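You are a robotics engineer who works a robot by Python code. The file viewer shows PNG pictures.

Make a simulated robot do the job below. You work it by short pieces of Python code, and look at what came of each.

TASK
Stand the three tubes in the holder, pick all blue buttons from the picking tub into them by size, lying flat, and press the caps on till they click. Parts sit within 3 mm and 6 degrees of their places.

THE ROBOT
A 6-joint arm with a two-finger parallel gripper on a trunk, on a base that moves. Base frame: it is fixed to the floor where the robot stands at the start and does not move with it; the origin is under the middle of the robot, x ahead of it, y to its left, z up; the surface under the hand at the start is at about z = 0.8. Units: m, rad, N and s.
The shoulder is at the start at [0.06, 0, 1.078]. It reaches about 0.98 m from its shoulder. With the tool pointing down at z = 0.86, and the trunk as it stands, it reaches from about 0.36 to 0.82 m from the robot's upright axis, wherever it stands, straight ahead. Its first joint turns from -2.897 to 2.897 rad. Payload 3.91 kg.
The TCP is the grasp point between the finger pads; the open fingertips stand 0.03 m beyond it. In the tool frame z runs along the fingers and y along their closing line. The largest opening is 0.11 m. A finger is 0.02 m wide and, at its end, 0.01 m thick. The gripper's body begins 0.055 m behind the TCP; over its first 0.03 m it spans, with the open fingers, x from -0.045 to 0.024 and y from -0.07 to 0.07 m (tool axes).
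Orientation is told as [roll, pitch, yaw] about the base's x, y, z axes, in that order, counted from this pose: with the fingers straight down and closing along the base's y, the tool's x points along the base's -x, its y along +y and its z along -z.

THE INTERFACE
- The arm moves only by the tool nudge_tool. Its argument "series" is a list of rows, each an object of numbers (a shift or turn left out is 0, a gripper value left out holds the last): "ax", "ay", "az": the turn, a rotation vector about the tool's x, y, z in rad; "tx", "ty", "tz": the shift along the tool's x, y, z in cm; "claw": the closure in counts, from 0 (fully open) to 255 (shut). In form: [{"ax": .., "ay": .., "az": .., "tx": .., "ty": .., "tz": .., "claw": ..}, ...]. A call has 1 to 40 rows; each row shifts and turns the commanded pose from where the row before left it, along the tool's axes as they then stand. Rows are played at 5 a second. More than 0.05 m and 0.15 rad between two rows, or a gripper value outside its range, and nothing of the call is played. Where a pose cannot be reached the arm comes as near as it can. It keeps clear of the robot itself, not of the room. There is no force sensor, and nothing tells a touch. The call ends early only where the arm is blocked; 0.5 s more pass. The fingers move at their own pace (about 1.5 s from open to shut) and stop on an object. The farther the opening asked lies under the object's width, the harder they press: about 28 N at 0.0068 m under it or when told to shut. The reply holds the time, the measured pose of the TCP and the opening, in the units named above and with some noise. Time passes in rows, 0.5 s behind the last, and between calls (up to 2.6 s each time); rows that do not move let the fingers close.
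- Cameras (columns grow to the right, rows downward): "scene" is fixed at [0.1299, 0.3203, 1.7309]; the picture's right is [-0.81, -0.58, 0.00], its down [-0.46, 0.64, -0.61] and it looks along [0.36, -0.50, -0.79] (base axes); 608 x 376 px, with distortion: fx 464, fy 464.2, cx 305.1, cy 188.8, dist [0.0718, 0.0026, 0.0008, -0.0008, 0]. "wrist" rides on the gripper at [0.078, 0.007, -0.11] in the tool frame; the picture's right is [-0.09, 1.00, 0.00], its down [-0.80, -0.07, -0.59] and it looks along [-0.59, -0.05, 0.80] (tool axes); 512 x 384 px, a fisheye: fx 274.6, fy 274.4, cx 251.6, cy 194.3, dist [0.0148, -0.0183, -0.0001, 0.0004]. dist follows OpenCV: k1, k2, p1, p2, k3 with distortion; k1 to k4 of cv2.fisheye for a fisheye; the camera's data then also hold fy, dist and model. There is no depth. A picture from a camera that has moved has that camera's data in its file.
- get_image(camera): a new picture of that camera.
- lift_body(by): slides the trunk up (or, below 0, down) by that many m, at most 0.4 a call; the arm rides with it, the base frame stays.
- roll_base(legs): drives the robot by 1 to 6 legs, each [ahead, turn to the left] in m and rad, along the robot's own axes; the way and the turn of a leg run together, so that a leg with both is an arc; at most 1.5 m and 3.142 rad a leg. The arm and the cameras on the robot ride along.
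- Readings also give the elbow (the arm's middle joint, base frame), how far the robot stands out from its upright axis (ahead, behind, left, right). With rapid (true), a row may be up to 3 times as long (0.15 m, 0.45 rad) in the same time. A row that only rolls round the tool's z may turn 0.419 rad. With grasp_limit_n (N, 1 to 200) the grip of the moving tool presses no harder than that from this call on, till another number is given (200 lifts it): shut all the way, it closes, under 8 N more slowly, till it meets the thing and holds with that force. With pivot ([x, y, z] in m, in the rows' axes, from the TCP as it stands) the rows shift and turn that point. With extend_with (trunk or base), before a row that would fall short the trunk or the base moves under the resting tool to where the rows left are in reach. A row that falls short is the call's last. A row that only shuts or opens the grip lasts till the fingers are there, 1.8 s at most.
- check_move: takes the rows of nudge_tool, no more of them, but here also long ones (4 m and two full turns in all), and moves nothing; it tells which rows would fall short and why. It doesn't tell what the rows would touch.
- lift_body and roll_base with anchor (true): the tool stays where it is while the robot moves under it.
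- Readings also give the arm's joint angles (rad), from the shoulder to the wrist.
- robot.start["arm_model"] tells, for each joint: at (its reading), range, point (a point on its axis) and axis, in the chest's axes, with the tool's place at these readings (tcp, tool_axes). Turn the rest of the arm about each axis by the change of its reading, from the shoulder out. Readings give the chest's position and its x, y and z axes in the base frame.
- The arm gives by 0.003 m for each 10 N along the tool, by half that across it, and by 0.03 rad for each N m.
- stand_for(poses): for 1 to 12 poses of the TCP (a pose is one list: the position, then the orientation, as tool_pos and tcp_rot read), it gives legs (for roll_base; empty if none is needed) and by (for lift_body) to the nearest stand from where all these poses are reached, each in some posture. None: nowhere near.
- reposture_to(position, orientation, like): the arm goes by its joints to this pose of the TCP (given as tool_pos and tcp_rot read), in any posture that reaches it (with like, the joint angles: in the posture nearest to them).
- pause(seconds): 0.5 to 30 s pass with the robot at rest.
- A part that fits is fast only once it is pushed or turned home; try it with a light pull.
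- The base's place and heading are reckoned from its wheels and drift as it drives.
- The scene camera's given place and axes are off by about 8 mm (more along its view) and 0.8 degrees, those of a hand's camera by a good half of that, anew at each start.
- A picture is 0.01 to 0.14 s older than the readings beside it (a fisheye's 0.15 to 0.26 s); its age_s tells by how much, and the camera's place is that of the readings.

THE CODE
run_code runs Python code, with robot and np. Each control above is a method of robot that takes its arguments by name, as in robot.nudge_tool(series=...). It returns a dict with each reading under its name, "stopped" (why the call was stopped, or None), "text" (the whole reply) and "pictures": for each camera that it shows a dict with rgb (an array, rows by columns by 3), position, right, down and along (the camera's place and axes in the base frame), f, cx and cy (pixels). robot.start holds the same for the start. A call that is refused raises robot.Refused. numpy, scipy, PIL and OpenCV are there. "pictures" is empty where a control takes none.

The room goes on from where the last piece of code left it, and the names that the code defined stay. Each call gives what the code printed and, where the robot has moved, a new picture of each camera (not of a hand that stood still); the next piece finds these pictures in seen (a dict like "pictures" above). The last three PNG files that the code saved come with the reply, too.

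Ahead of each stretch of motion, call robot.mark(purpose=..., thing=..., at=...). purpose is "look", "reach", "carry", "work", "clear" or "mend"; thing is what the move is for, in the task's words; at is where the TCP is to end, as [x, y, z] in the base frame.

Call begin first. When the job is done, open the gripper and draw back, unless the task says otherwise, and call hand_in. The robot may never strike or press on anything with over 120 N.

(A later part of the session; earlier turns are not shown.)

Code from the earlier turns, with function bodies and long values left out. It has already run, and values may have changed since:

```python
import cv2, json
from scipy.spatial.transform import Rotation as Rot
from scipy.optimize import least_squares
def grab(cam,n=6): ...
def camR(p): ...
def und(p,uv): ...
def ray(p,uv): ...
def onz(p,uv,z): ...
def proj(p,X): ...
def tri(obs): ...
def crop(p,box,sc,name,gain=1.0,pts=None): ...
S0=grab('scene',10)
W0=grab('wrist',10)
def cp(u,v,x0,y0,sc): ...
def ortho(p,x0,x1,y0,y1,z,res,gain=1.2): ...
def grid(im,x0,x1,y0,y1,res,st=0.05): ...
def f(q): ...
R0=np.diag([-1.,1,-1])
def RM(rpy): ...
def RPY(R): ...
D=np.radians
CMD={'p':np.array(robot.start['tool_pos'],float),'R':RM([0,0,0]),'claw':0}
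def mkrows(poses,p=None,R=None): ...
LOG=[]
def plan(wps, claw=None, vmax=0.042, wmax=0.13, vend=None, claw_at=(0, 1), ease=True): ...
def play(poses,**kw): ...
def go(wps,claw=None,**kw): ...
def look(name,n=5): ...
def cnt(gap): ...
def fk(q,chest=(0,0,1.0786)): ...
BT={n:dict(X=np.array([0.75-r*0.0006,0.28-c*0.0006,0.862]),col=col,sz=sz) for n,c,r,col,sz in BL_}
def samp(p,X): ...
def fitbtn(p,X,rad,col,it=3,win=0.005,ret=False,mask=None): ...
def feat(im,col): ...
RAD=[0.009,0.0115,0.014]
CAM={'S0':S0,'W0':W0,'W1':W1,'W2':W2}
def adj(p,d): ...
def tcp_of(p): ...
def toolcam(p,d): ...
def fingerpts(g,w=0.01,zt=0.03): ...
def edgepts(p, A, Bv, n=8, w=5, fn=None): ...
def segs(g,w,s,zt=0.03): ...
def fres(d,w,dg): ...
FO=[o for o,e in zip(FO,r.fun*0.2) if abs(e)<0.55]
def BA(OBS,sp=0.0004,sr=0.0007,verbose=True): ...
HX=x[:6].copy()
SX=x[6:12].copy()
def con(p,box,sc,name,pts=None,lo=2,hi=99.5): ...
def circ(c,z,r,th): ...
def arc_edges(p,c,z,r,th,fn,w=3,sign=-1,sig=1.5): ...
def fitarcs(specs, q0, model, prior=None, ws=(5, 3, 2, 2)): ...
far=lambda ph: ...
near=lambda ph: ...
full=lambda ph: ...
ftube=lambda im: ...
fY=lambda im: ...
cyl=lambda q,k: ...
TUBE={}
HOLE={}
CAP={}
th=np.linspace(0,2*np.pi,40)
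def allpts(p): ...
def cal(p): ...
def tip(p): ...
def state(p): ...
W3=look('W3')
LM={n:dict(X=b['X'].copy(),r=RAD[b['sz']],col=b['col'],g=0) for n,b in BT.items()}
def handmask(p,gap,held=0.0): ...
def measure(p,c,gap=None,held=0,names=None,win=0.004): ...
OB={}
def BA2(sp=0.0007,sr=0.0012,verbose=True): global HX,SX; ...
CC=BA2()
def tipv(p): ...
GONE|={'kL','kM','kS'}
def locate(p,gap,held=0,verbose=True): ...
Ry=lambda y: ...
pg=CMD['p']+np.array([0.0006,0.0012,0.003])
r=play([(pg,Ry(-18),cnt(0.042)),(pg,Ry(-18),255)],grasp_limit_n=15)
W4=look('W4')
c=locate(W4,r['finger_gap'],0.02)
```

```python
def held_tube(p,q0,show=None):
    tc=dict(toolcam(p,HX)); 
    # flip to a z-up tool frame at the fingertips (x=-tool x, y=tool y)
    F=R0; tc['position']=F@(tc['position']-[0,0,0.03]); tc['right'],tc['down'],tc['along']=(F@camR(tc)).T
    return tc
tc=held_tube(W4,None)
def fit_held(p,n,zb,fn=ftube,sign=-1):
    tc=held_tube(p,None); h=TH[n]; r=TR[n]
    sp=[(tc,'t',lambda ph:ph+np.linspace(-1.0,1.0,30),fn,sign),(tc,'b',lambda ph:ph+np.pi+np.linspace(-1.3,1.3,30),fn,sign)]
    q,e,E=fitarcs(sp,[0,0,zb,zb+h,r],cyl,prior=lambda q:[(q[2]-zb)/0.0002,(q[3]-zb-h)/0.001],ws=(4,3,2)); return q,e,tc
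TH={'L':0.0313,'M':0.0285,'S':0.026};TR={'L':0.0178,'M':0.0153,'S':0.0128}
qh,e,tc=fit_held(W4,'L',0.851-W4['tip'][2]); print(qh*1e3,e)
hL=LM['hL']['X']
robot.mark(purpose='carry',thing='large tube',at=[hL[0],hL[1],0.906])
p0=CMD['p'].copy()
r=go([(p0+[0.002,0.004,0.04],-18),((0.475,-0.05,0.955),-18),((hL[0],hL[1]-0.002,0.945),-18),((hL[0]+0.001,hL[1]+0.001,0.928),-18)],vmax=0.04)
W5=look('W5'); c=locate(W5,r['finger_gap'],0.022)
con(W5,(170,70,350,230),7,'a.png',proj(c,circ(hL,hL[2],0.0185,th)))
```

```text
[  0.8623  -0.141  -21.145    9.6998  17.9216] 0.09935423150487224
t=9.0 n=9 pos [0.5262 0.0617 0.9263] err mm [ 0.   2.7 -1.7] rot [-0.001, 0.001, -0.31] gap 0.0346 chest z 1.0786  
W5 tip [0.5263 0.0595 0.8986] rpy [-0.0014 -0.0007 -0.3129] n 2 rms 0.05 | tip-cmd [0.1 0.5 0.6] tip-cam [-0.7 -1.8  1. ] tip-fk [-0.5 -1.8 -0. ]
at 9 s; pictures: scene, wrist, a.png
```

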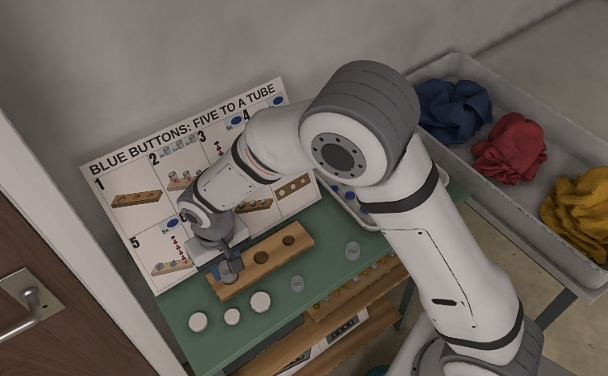

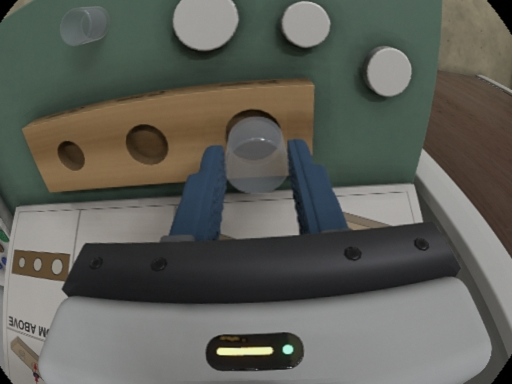

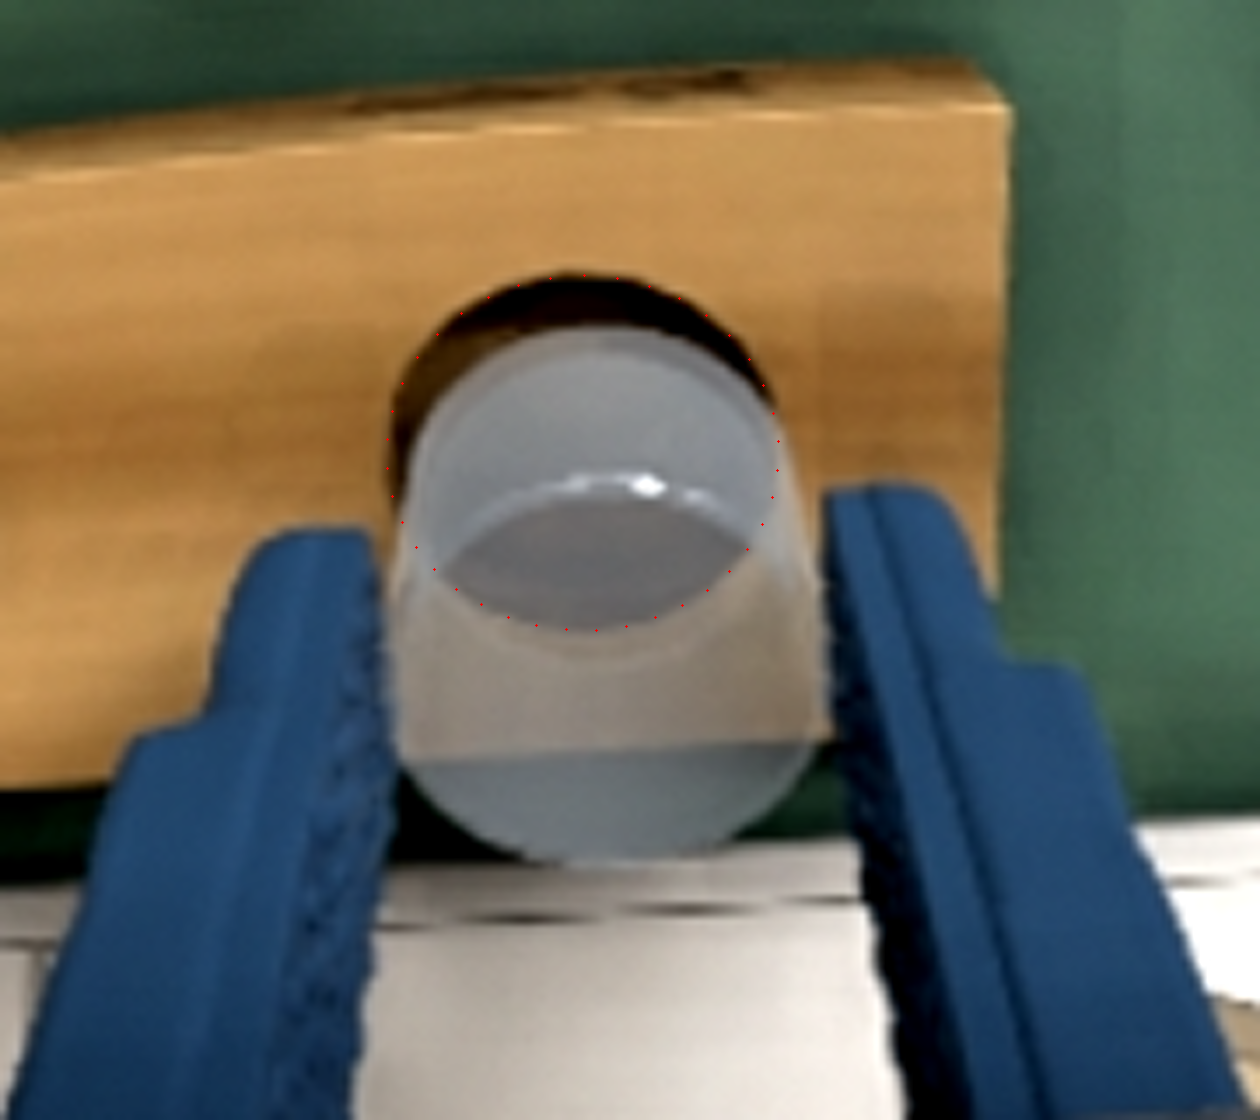

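```python
JI=[0,1,3,4,5,6]
def ik(p,R,q0):
    def f(z):
        q=np.zeros(7);q[JI]=z;a,Q=fk(q,(0.0001,0.0005,1.0786));return np.r_[a-p,Rot.from_matrix(Q@R.T).as_rotvec()*0.3]
    q=np.zeros(7);q[JI]=least_squares(f,np.array(q0)[JI]).x;return q
for i,l in enumerate(LOG):
    cp_=l['cmd_p']+(np.array([0.001,0.0005,0.0017]) if i<2 else 0)
    q=ik(cp_,l['cmd_R'],l['joint angles']); print(i,np.round((np.array(l['joint angles'])-q)[JI]*1e3,1),np.array(l['joint angles'])[JI])
# caps from W5
for n in 'LMS':
    sp=[(W5['c'],'t',full,fY,-1)]
    q,e,E=fitarcs(sp,[*CAP[n][:2],0.8605,CAP[n][3]],lambda q,k:(q[:2],q[2],q[3]),prior=lambda q:[(q[2]-0.8605)/0.0001]); print('cap',n,q,e)
    sp=[(W5['c'],'t',full,fY,-1),(CC['S0'],'t',far,fY,-1)]+([(CC['W2'],'t',full,fY,-1)] if n!='M' else [])
    q,e,E=fitarcs(sp,q,lambda q,k:(q[:2],q[2],q[3])); print('cap',n,q,e); CAP[n]=q
def hole_in_view(p,n):
    l=LM['h'+n]
    sp=[(p['c'],'t',lambda ph:ph+np.pi+np.linspace(-1.0,1.0,30),fY,1),(p['c'],'t',lambda ph:ph+np.linspace(-0.7,0.7,20),lambda im:im[...,0]-0.5*im[...,2],1)]
    q,e,E=fitarcs(sp,[*l['X'][:2]],lambda q,k:(q[:2],l['X'][2],l['r']),ws=(2,1.5)); return q,e
print(hole_in_view(W5,'L'),LM['hL']['X'])
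def held_world(p,qh): return p['tip']+p['Rt']@R0@np.r_[qh[:3]]
print(held_world(W5,qh))
tc=held_tube(W5,None)
con(W5,(200,90,310,210),9,'a.png',np.vstack([proj(tc,circ(qh,z,qh[4],th)) for z in qh[2:4]]))
```

```text
0 [-4.3 -6.7  3.7 -4.9  4.4  5.8] [ 0.86   0.225  2.021 -0.005  0.897 -0.649]
1 [-1.7 -4.2  5.3 -2.9 -4.7  1.5] [ 0.433  0.244  2.264 -0.003  0.63  -0.119]
2 [ 2.1 -1.5  7.1 -2.9 -9.3 -2.2] [ 0.41   0.443  2.267 -0.003  0.428 -0.096]
3 [ 2.4 -4.3  5.   2.1 -0.3 -5.6] [ 0.407  0.433  2.264  0.002  0.445 -0.096]
4 [-4.1 -0.6 -1.3  0.2  0.3  2.9] [-0.129  0.497  2.023  0.     0.62   0.442]
cap L [0.4442 0.0606 0.8605 0.0199] 0.18091142362579912
cap L [0.4441 0.0605 0.8597 0.02  ] 0.11935679480447065
cap M [0.5172 0.1616 0.8605 0.0174] 0.1247044984568971
cap M [0.5171 0.1615 0.8607 0.0174] 0.0874463264726919
cap S [0.4702 0.1158 0.8605 0.0148] 0.13214618536871817
cap S [0.4703 0.1159 0.8601 0.0148] 0.1200153311833406
(array([0.5251, 0.0578]), 0.1467555994125322) [0.5252 0.058  0.8699]
[0.5271 0.059  0.8774]
at 9 s; pictures: a.png
```

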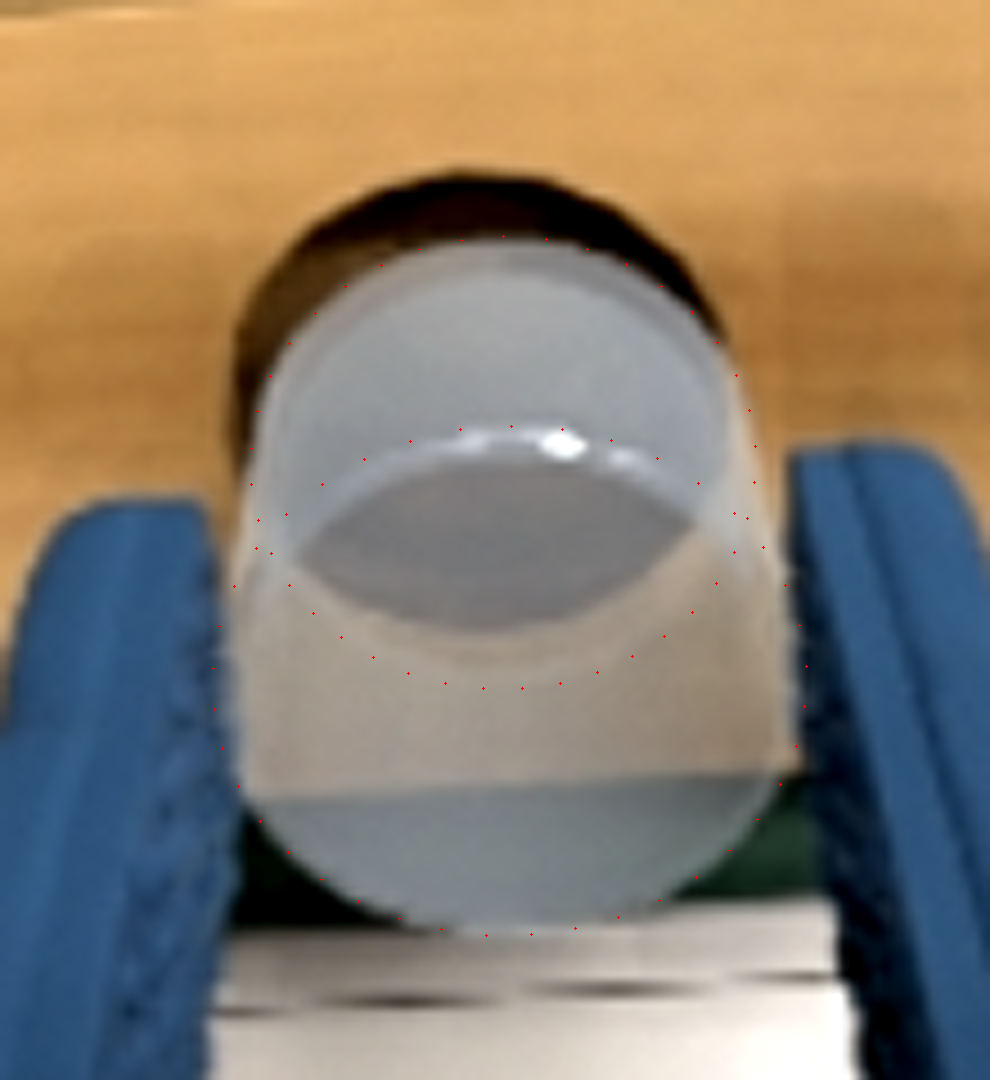

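```python
for n,q in CAP.items(): LM['k'+n]['X']=np.r_[q[:2],0.8603]; LM['k'+n]['r']=q[3]
GONE-={'kL','kM','kS'}
_measure=measure
def measure(p,c,gap=None,held=0,names=None,win=0.004):
    caps=[n for n in LM if LM[n]['g']==2]
    out=_measure(p,c,gap,held,[n for n in (names or LM) if n not in caps],win)
    m=handmask(p,gap,held) if gap is not None else np.zeros(p['rgb'].shape[:2],np.uint8); H,Wd=m.shape
    for n in caps:
        l=LM[n]
        if n in GONE or (names is not None and n not in names) or (l['X']-c['position'])@c['along']<0.03: continue
        uv=np.round(proj(c,circ(l['X'],l['X'][2],l['r'],th))).astype(int)
        if uv.min()<0 or uv[:,0].max()>=Wd or uv[:,1].max()>=H or m[uv[:,1],uv[:,0]].any(): continue
        try: q,e,E=fitarcs([(c,'t',full,fY,-1)],[*l['X'][:2],l['r']],lambda q,k:(q[:2],l['X'][2],q[2]),ws=(4,2))
        except Exception: continue
        if e<0.3 and abs(q[2]-l['r'])<0.0006: out[n]=proj(c,np.r_[q[:2],l['X'][2]])[0]
    return out
d=np.array([-0.0020,-0.0012,-0.0055])
r=play([(CMD['p']+d*[1,1,0.5],Ry(-18),None),(CMD['p']+d,Ry(-18),None)])
W6=look('W6'); c=locate(W6,r['finger_gap'],0.022)
print(hole_in_view(W6,'L'),held_world(W6,qh))
con(W6,(200,90,310,210),8,'a.png',proj(c,circ(hL,hL[2],0.0185,th)))
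```

```text
t=9.7 n=2 pos [0.5232 0.0574 0.9219] err mm [-1.  -0.4 -0.6] rot [-0.001, 0.003, -0.31] gap 0.0346 chest z 1.0786  
W6 tip [0.523  0.0574 0.8947] rpy [-0.0008 -0.0003 -0.3125] n 4 rms 0.07 | tip-cmd [-1.1 -0.4  2.2] tip-cam [-2.4  0.7  2.7] tip-fk [-0.3 -0.9  1.8]
(array([0.525 , 0.0578]), 0.18159732999190126) [0.5238 0.057  0.8735]
at 10 s; pictures: scene, wrist, a.png
```

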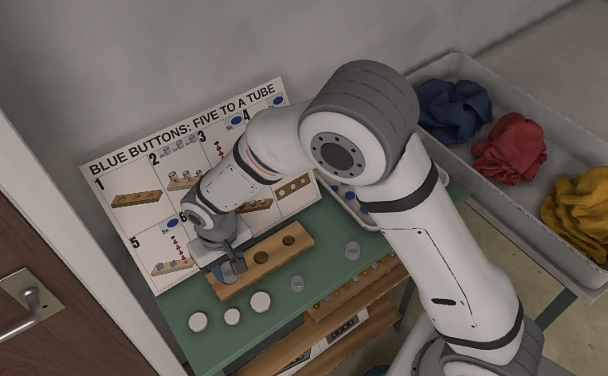

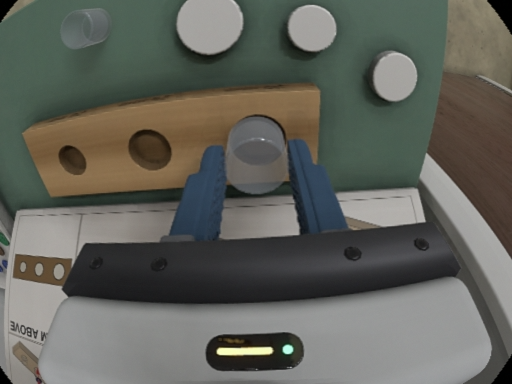

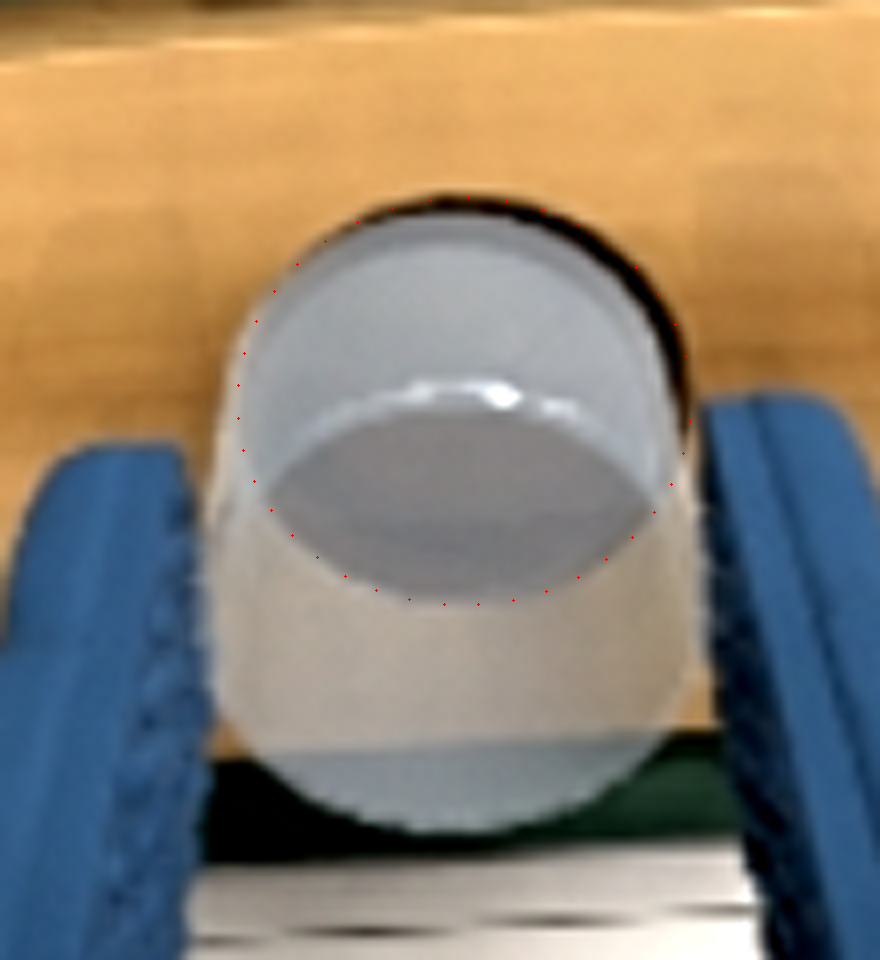

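```python
def rest(s=0.5):
    r=robot.pause(seconds=s); r['cmd_p']=CMD['p'].copy(); r['cmd_R']=CMD['R'].copy(); LOG.append({k:v for k,v in r.items() if k!='pictures'}); return r
def jerr(l): 
    q=ik(l['cmd_p'],l['cmd_R'],l['joint angles']); return np.round((np.array(l['joint angles'])-q)[JI]*1e3,1)
print(jerr(LOG[-1]))
r=rest(0.5); print(r['time_s'],jerr(LOG[-1]))
W7=look('W7'); c=locate(W7,r['finger_gap'],0.022)
print(hole_in_view(W7,'L'),held_world(W7,qh))
```

```text
[-1.1 -1.7  1.8  0.2  2.3 -1.1]
10.2 [-3.1 -3.7  1.8  0.2  2.3 -1.1]
W7 tip [0.5233 0.0573 0.8932] rpy [-0.0005 -0.0009 -0.3125] n 4 rms 0.07 | tip-cmd [-0.9 -0.4  0.7] tip-cam [-2.2  0.4  0.9] tip-fk [-0.3 -1.9 -0.6]
(array([0.5252, 0.0579]), 0.18206082545023333) [0.5241 0.0569 0.872 ]
at 10 s; pictures: scene, wrist
```

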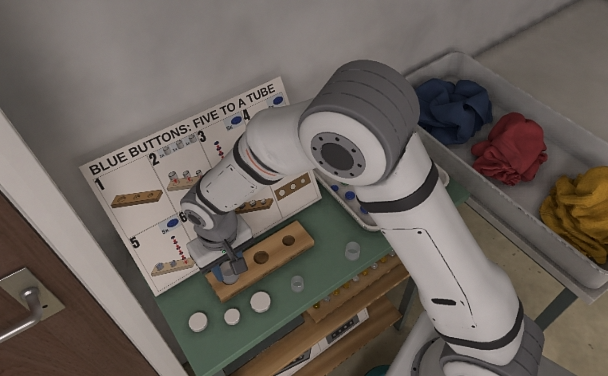

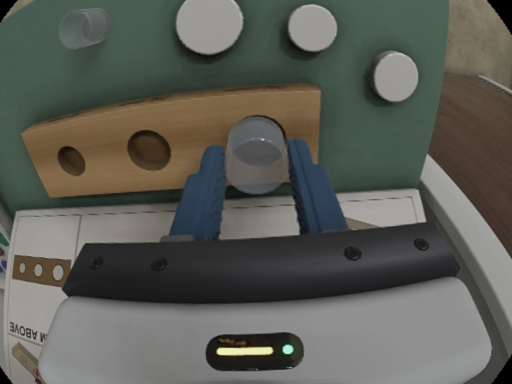

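```python
def hold(n=1,c=None): return [(CMD['p'].copy(),CMD['R'],c)]*n
def steps(ds,claw=None,settle=1,**kw):
    ps=[(CMD['p']+np.array(d),CMD['R'],claw) for d in ds]; return play(ps+[ps[-1]]*settle,**kw)
r=steps([[0.0009,0.0008,-0.0005],[0.0009,0.0008,-0.0015]],settle=2)
W8=look('W8'); c=locate(W8,r['finger_gap'],0.022)
print(hole_in_view(W8,'L'),held_world(W8,qh),jerr(LOG[-1]))
con(W8,(200,90,310,210),8,'a.png',proj(c,circ(hL,hL[2],0.0185,th)))
```

```text
t=11.0 n=4 pos [0.5245 0.0591 0.9207] err mm [-0.6  0.5 -0.3] rot [-0.001, 0.001, -0.31] gap 0.0346 chest z 1.0786  
W8 tip [0.5234 0.0586 0.8909] rpy [-0.0009 -0.0015 -0.3128] n 4 rms 0.08 | tip-cmd [-1.7  0.  -0.1] tip-cam [-2.1 -0.7  1.2] tip-fk [-0.6 -1.2 -0.5]
(array([0.5252, 0.0586]), 0.23502969162694454) [0.5242 0.0582 0.8698] [-2.7 -3.3  4.5  0.2 -1.8 -0.6]
at 11 s; pictures: scene, wrist, a.png
```

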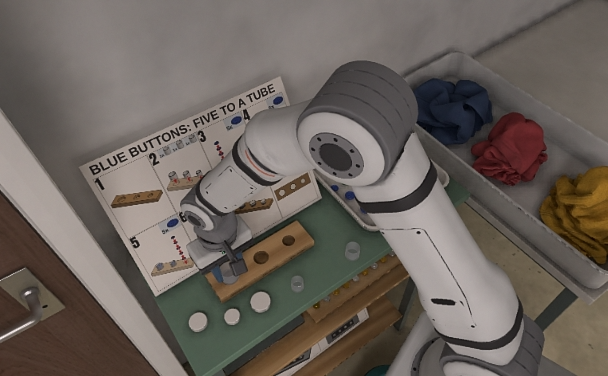

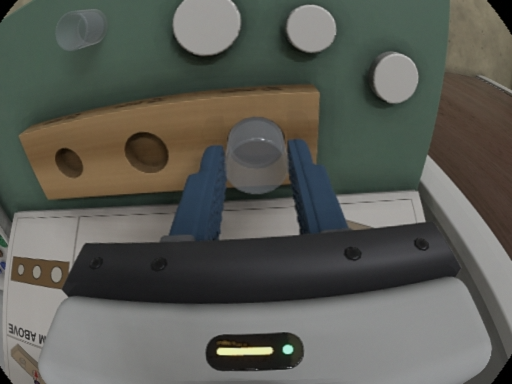

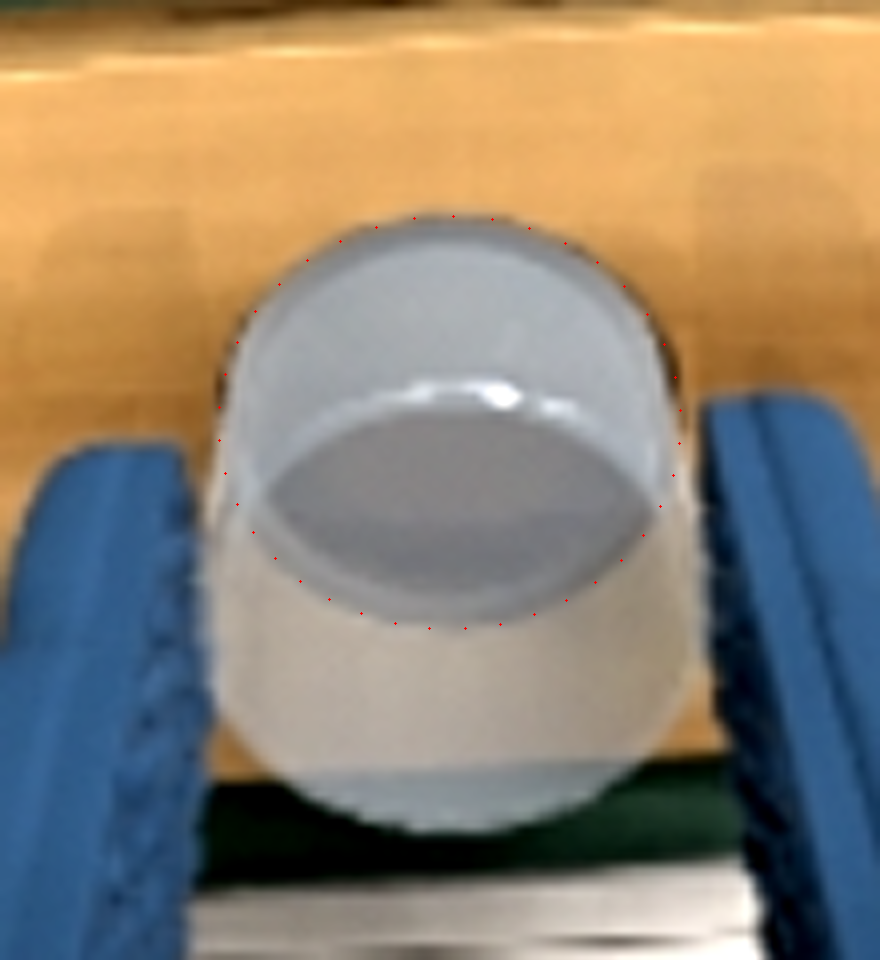

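```python
r=steps([[0.0010,0,0],[0.0011,0,-0.002],[0.0011,0,-0.006],[0.0011,0,-0.010]],settle=2)
W9=look('W9'); c=locate(W9,r['finger_gap'],0.022)
print(held_world(W9,qh),jerr(LOG[-1]))
con(W9,(200,90,310,210),8,'a.png',np.vstack([proj(c,circ(hL,hL[2],0.0185,th)),proj(tc,circ(qh,qh[3],qh[4],th))]))
```

```text
t=12.3 n=6 pos [0.5246 0.0587 0.9135] err mm [-1.6  0.1  2.5] rot [-0.001, 0.001, -0.31] gap 0.0346 chest z 1.0787  
W9 tip [0.5241 0.058  0.8827] rpy [-0.0023 -0.0022 -0.3126] n 3 rms 0.03 | tip-cmd [-2.1 -0.5  1.7] tip-cam [-1.5  0.1  0.7] tip-fk [-1.1 -1.4 -0.4]
[0.5249 0.0576 0.8616] [-2.  -5.9  3.1  0.2  2.2 -0.3]
at 12 s; pictures: scene, wrist, a.png
```

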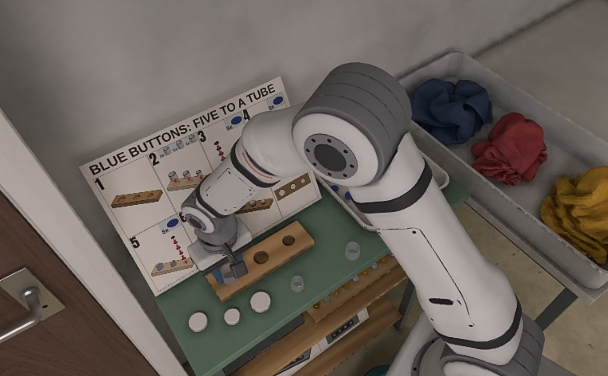

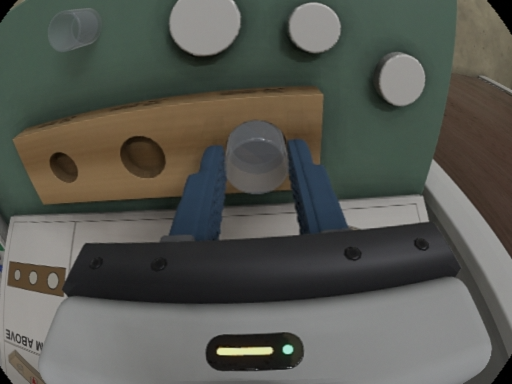

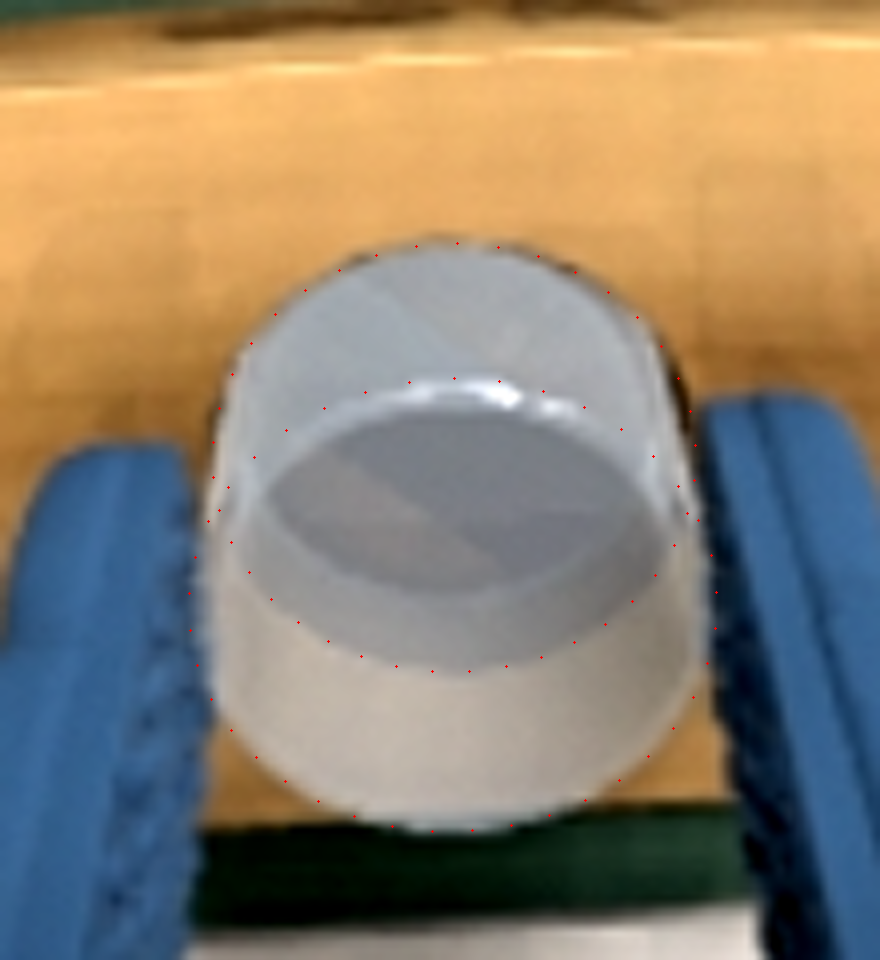

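```python
r=steps([[0.0003,0.0002,-0.003],[0.0003,0.0002,-0.006]],settle=2)
W10=look('W10'); c=locate(W10,r['finger_gap'],0.022)
print(held_world(W10,qh),jerr(LOG[-1]))
con(W10,(200,90,310,210),8,'a.png',np.vstack([proj(c,circ(hL,hL[2],0.0185,th)),proj(tc,circ(qh,qh[3],qh[4],th))]))
```

```text
t=13.2 n=4 pos [0.5247 0.0587 0.9133] err mm [-1.8 -0.1  8.3] rot [0.003, -0.004, -0.312] gap 0.0346 chest z 1.0772  
W10 tip [0.5242 0.058  0.8824] rpy [ 0.0006 -0.0036 -0.3117] n 3 rms 0.05 | tip-cmd [-2.3 -0.8  7.4] tip-cam [-1.9 -0.8  0.8] tip-fk [-1.3 -1.4  1.7]
[0.5251 0.0576 0.8613] [ -1.6 -16.5   2.8   0.2  11.2  -0.6]
at 13 s; pictures: scene, wrist, a.png
```

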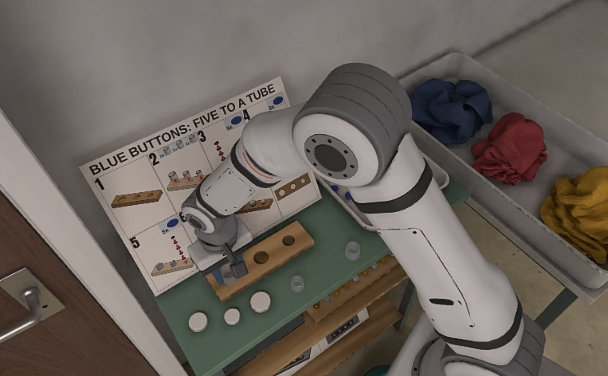

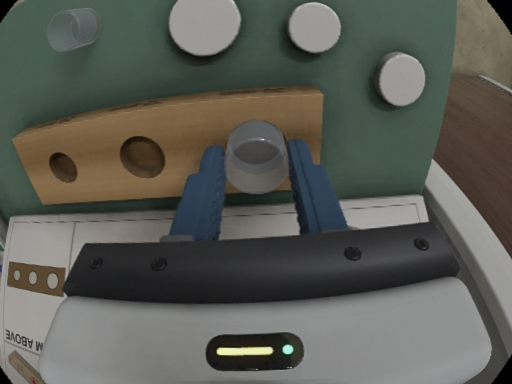

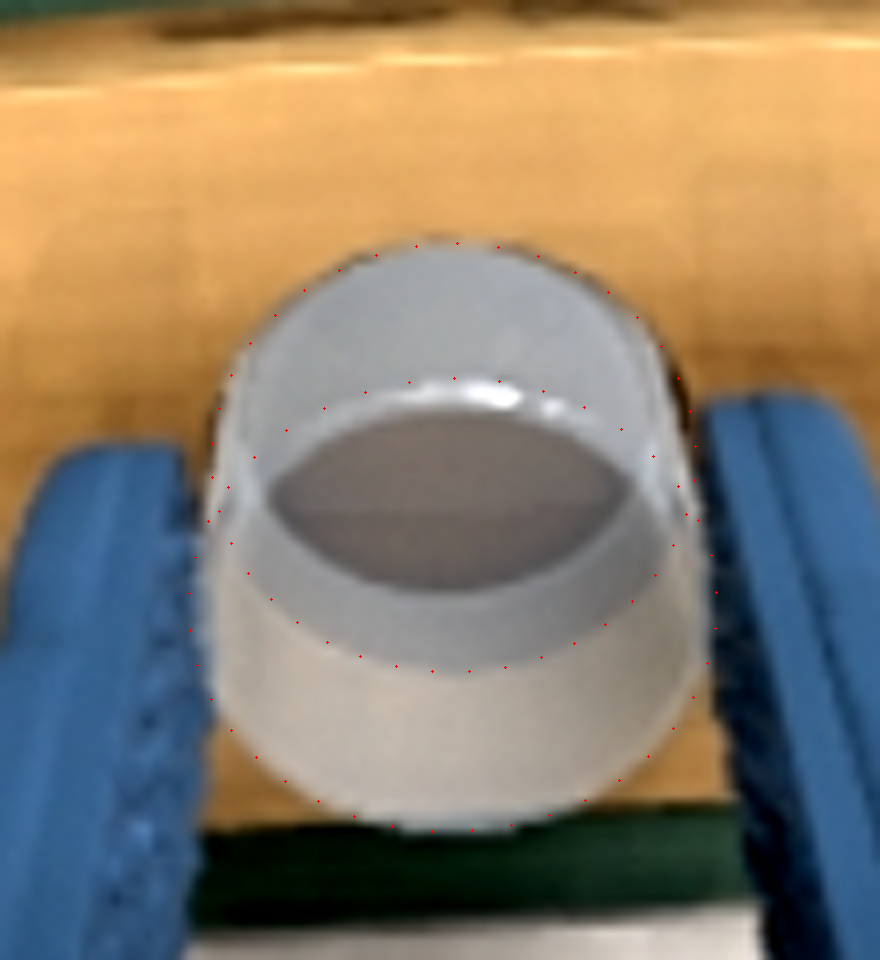

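```python
def seq(*parts):
    # chain plans without moving: parts are callables returning pose lists
    sp,sR=CMD['p'].copy(),CMD['R'].copy(); out=[]
    for f in parts:
        ps=f(); out+=ps; CMD['p']=np.array(ps[-1][0],float); CMD['R']=ps[-1][1]
    CMD['p'],CMD['R']=sp,sR; return out
def rel(d,c=None): return [(CMD['p']+np.array(d),CMD['R'],c)]
GONE.add('hL')
robot.mark(purpose='clear',thing='large tube',at=(CMD['p']+[0,0,0.04]).tolist())
r=play(seq(lambda:rel([-0.001,0,0.006]),lambda:hold(1,cnt(0.048))))
tM=TUBE['M']
robot.mark(purpose='reach',thing='medium tube',at=[tM[0],tM[1],0.897])
p0=CMD['p'].copy()
r=play(seq(lambda:plan([(p0+[-0.003,-0.002,0.035],-18),((0.44,-0.04,0.955),-18),((tM[0]+0.003,tM[1]+0.003,0.935),-18),((tM[0]+0.001,tM[1]+0.0005,0.8975),-18)]),lambda:hold(1)))
W11=look('W11'); c=locate(W11,r['finger_gap'])
con(W11,(170,90,350,250),6,'a.png',allpts(c))
```

```text
t=13.9 n=2 pos [0.5243 0.0587 0.9105] err mm [-1.2 -0.1 -0.5] rot [0.003, -0.004, -0.312] gap 0.0486 chest z 1.0773  
t=16.4 n=11 pos [ 0.3532 -0.1394  0.8997] err mm [-0.5 -1.2  2.2] rot [0.0, 0.0, -0.314] gap 0.0486 chest z 1.0775  
W11 tip [ 0.3527 -0.1393  0.8705] rpy [ 0.0015 -0.0003 -0.3107] n 1 rms 0.02 | tip-cmd [-1.1 -1.   3. ] tip-cam [-0.5  0.7 -0.8] tip-fk [-0.  -0.7  0.4]
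at 16 s; pictures: scene, wrist, a.png
```

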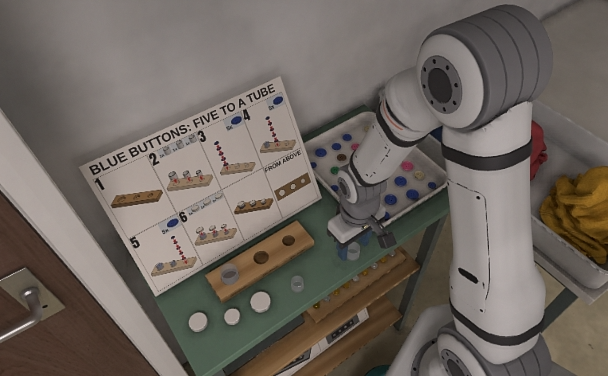

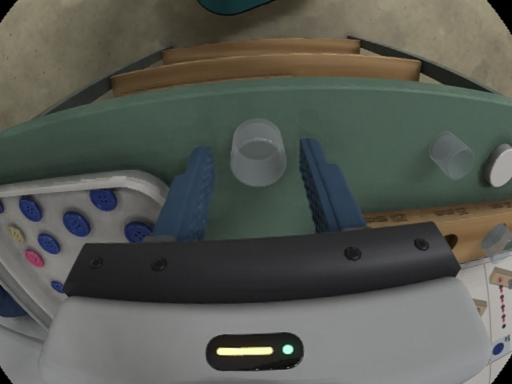

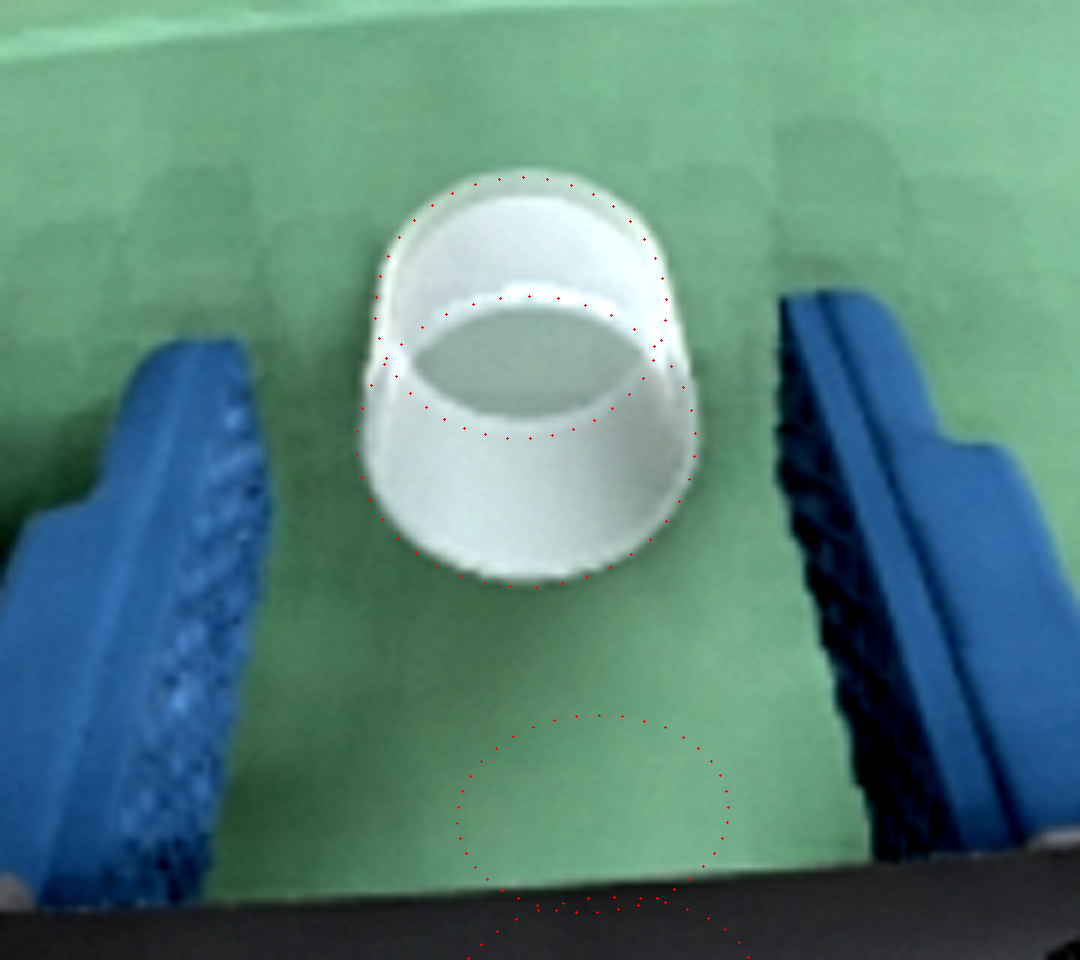

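```python
r=play(hold(1,255))
W12=look('W12'); c=locate(W12,r['finger_gap'],0.02)
qh,e,tc=fit_held(W12,'M',0.851-W12['tip'][2]); print(qh*1e3,e)
con(W12,(200,90,310,210),8,'a.png',np.vstack([proj(tc,circ(qh,z,qh[4],th)) for z in qh[2:4]]))
hM=LM['hM']['X']
off=(Ry(-18)@R0@np.r_[qh[:3]])
tgt=hM+[0,0,0.005]-off+[0,0,0.03]+[0.0012,0.0003,0]
print(tgt)
assert 0.027<r['finger_gap']<0.032
robot.mark(purpose='carry',thing='medium tube',at=(tgt-[0,0,0.013]).tolist())
p0=CMD['p'].copy()
r=play(seq(lambda:plan([(p0+[0.003,0.003,0.035],-18),((0.43,-0.075,0.95),-18),(tgt+[-0.001,-0.001,0.018],-18),(tgt,-18)],vmax=0.04),lambda:hold(2)))
W13=look('W13'); c=locate(W13,r['finger_gap'],0.022)
print(hole_in_view(W13,'M'),held_world(W13,qh),jerr(LOG[-1]))
con(W13,(200,90,310,210),8,'b.png',np.vstack([proj(c,circ(hM,hM[2],0.016,th)),proj(tc,circ(qh,qh[2],qh[4],th))]))
```

```text
t=17.8 n=1 pos [ 0.3537 -0.1396  0.9002] err mm [-0.  -1.4  2.7] rot [0.0, 0.0, -0.312] gap 0.0302 chest z 1.0775  
W12 tip [ 0.3527 -0.1395  0.8708] rpy [ 0.0012 -0.0007 -0.3106] n 1 rms 0.02 | tip-cmd [-1.  -1.3  3.3] tip-cam [-1.   0.7 -1. ] tip-fk [-1.3 -1.1  0.4]
[ -0.8029  -0.2302 -19.8269   8.1623  15.3667] 0.12029584300130056
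[ 0.5031 -0.0128  0.9247]
t=19.9 n=10 pos [ 0.5024 -0.0133  0.9216] err mm [-0.7 -0.5 -3.1] rot [0.0, 0.0, -0.312] gap 0.0302 chest z 1.0775  
W13 tip [ 0.5028 -0.0138  0.8942] rpy [-0.0003 -0.0006 -0.3129] n 3 rms 0.11 | tip-cmd [-0.4 -1.  -0.5] tip-cam [-1.3 -1.3  1. ] tip-fk [ 0.6 -1.4  1.1]
(array([ 0.5011, -0.0129]), 0.17980453254980983) [ 0.5019 -0.0138  0.8744] [ 0.1 -0.8  3.6  2.2 -2.4 -5.4]
at 20 s; pictures: scene, wrist, a.png, b.png
```

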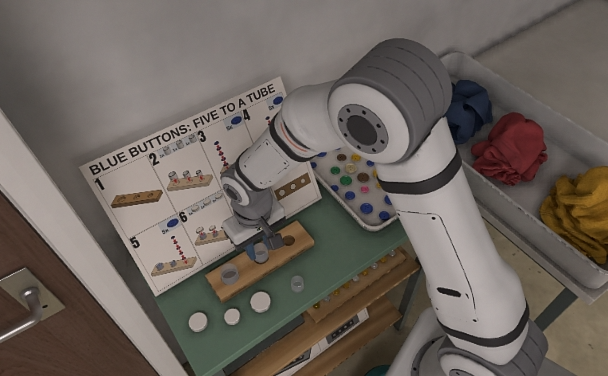

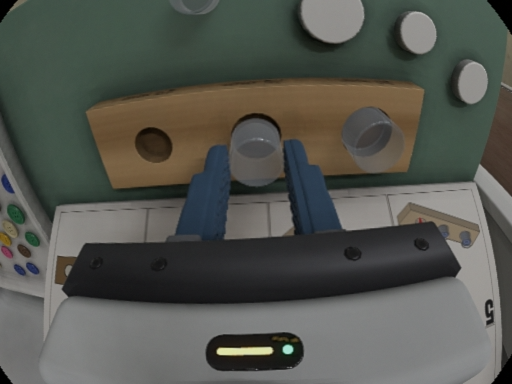

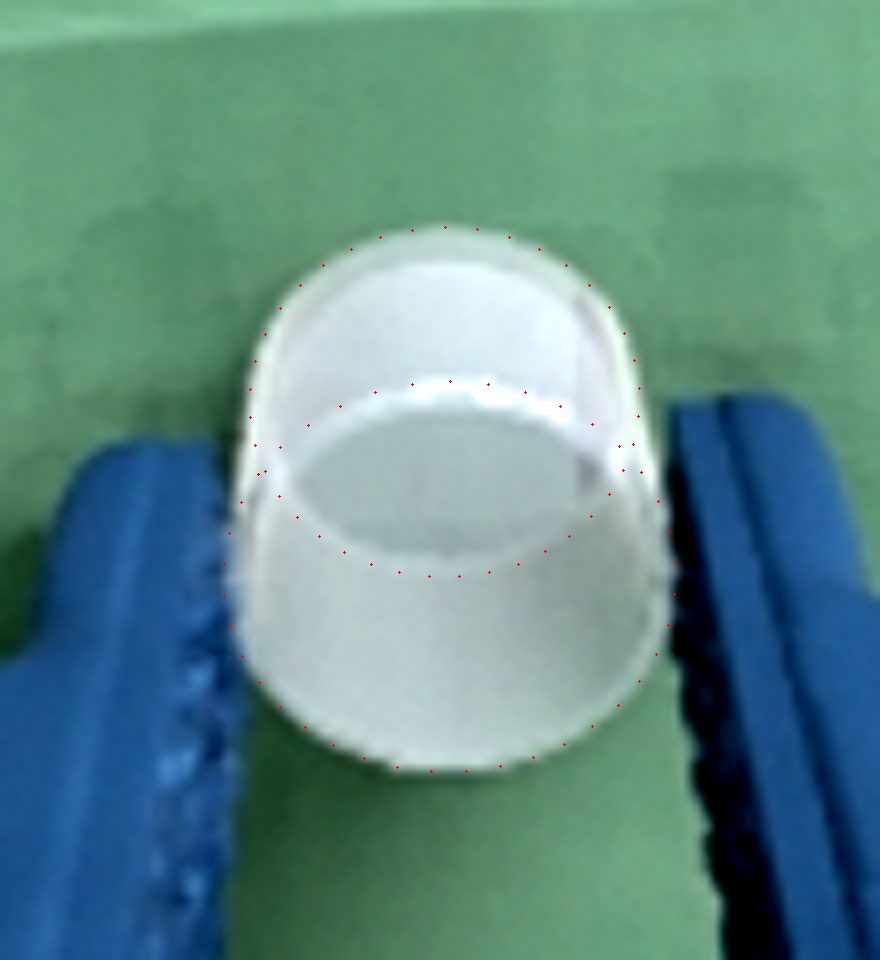

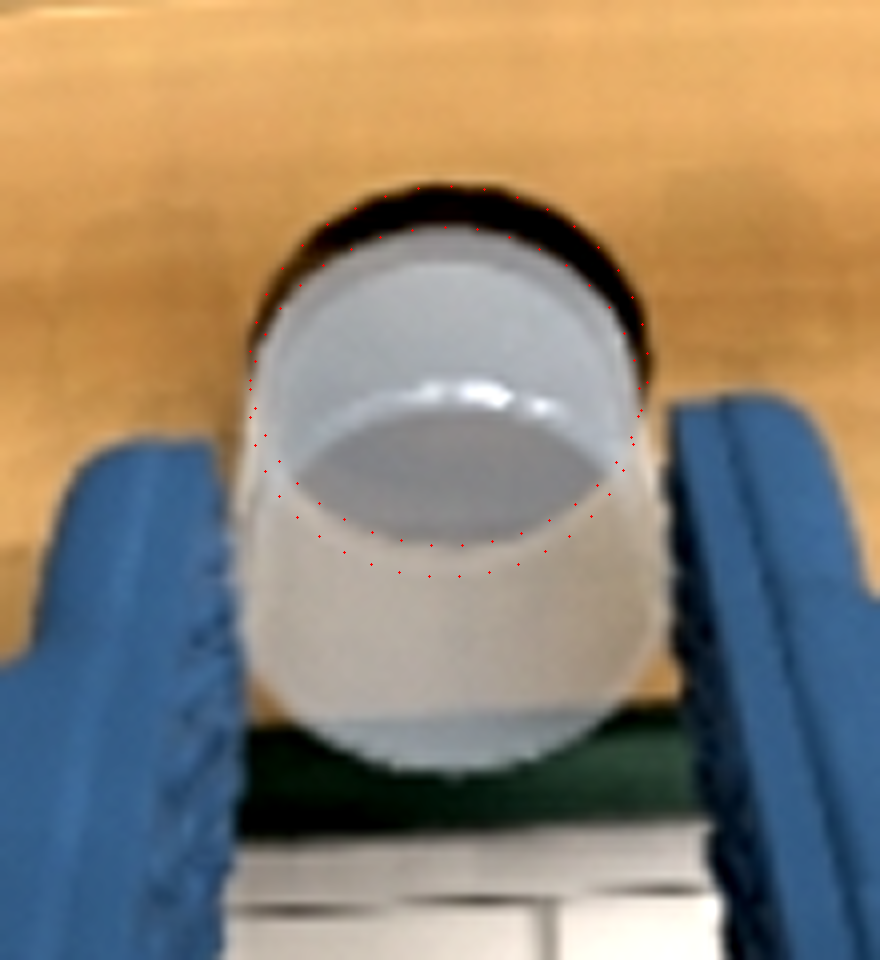

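```python
r=steps([[-0.0004,0.0008,-0.002],[-0.0004,0.0008,-0.0037]],settle=2)
W14=look('W14'); c=locate(W14,r['finger_gap'],0.022)
hw=held_world(W14,qh); print(hw,hM,jerr(LOG[-1]))
con(W14,(200,90,310,210),7,'a.png',np.vstack([proj(c,circ(hM,hM[2],0.016,th))]))
e=hM-hw
if np.hypot(*e[:2])<1.2e-3:
    dz=0.8617-hw[2]-0.002
    r=steps([[e[0],e[1],-0.001],[e[0],e[1],-0.004],[e[0],e[1],dz*0.75],[e[0],e[1],dz]],settle=2)
    W15=look('W15'); c=locate(W15,r['finger_gap'],0.022); print(held_world(W15,qh))
    con(W15,(200,90,310,210),7,'b.png',np.vstack([proj(c,circ(hM,hM[2],0.016,th)),proj(tc,circ(qh,qh[3],qh[4],th))]))
```

```text
t=20.8 n=4 pos [ 0.5004 -0.0132  0.9188] err mm [-2.3 -1.2 -2.2] rot [-0.001, 0.0, -0.312] gap 0.0302 chest z 1.0775  
W14 tip [ 0.5006 -0.0136  0.8908] rpy [-0.0001  0.0017 -0.3128] n 3 rms 0.09 | tip-cmd [-2.1 -1.6 -0.2] tip-cam [-1.7  0.6  1. ] tip-fk [-0.3 -1.2  1. ]
[ 0.4997 -0.0136  0.871 ] [ 0.5011 -0.013   0.8699] [ 1.9 -2.8  5.9  2.2 -1.7 -5.1]
at 21 s; pictures: scene, wrist, a.png
```

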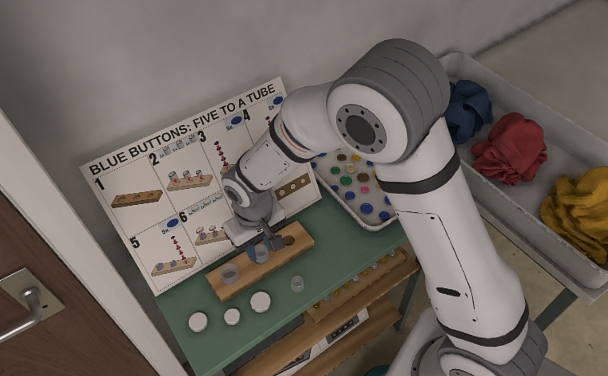

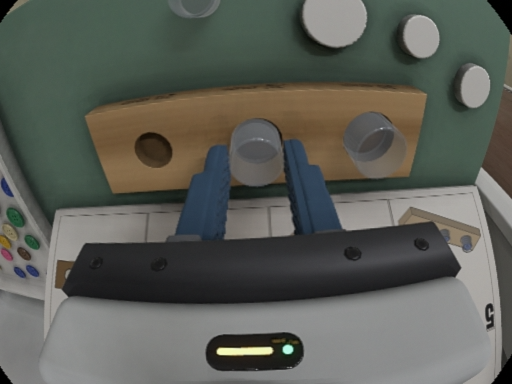

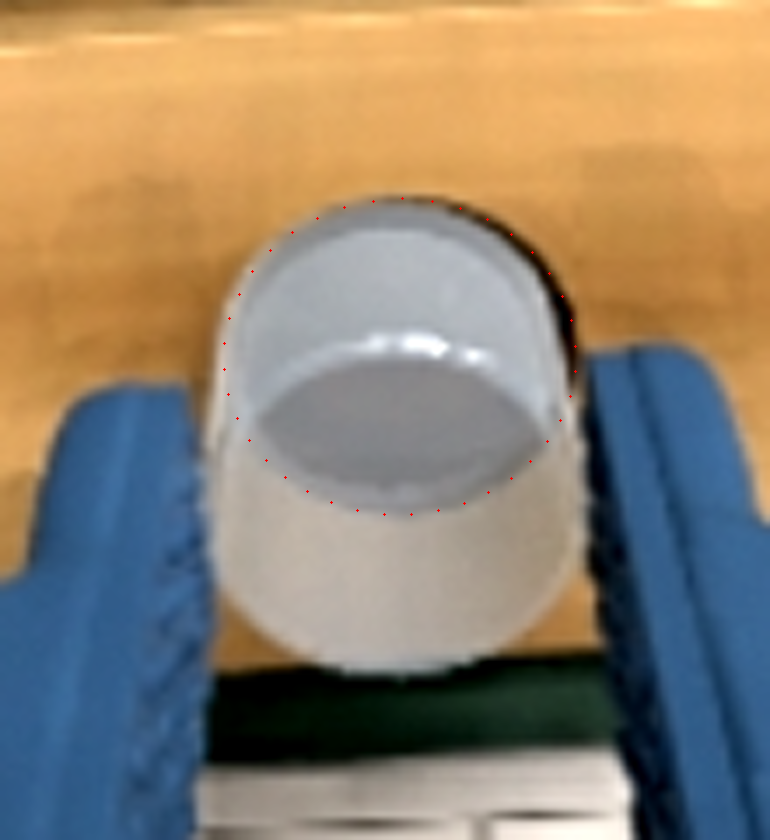

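```python
e=np.array([0.0016,0.0006]); dz=0.8617-hw[2]-0.0015
r=steps([[e[0],e[1],0],[e[0],e[1],-0.002],[e[0],e[1],-0.005],[e[0],e[1],dz]],settle=2)
W15=look('W15'); c=locate(W15,r['finger_gap'],0.022); print(held_world(W15,qh),jerr(LOG[-1]))
con(W15,(200,90,310,210),7,'b.png',np.vstack([proj(c,circ(hM,hM[2],0.016,th)),proj(tc,circ(qh,qh[3],qh[4],th))]))
```

```text
t=22.1 n=6 pos [ 0.5024 -0.0116  0.909 ] err mm [-1.9 -0.2 -1.2] rot [-0.002, -0.001, -0.314] gap 0.0302 chest z 1.0775  
W15 tip [ 0.5021 -0.0121  0.8817] rpy [-0.0033 -0.0006 -0.3135] n 3 rms 0.06 | tip-cmd [-2.2 -0.7  1.4] tip-cam [-2.1 -0.9  1.9] tip-fk [-0.6 -1.6  0.7]
[ 0.5013 -0.0122  0.8618] [-2.7 -6.9  5.7 -2.8  0.6  2.4]
at 22 s; pictures: scene, wrist, b.png
```

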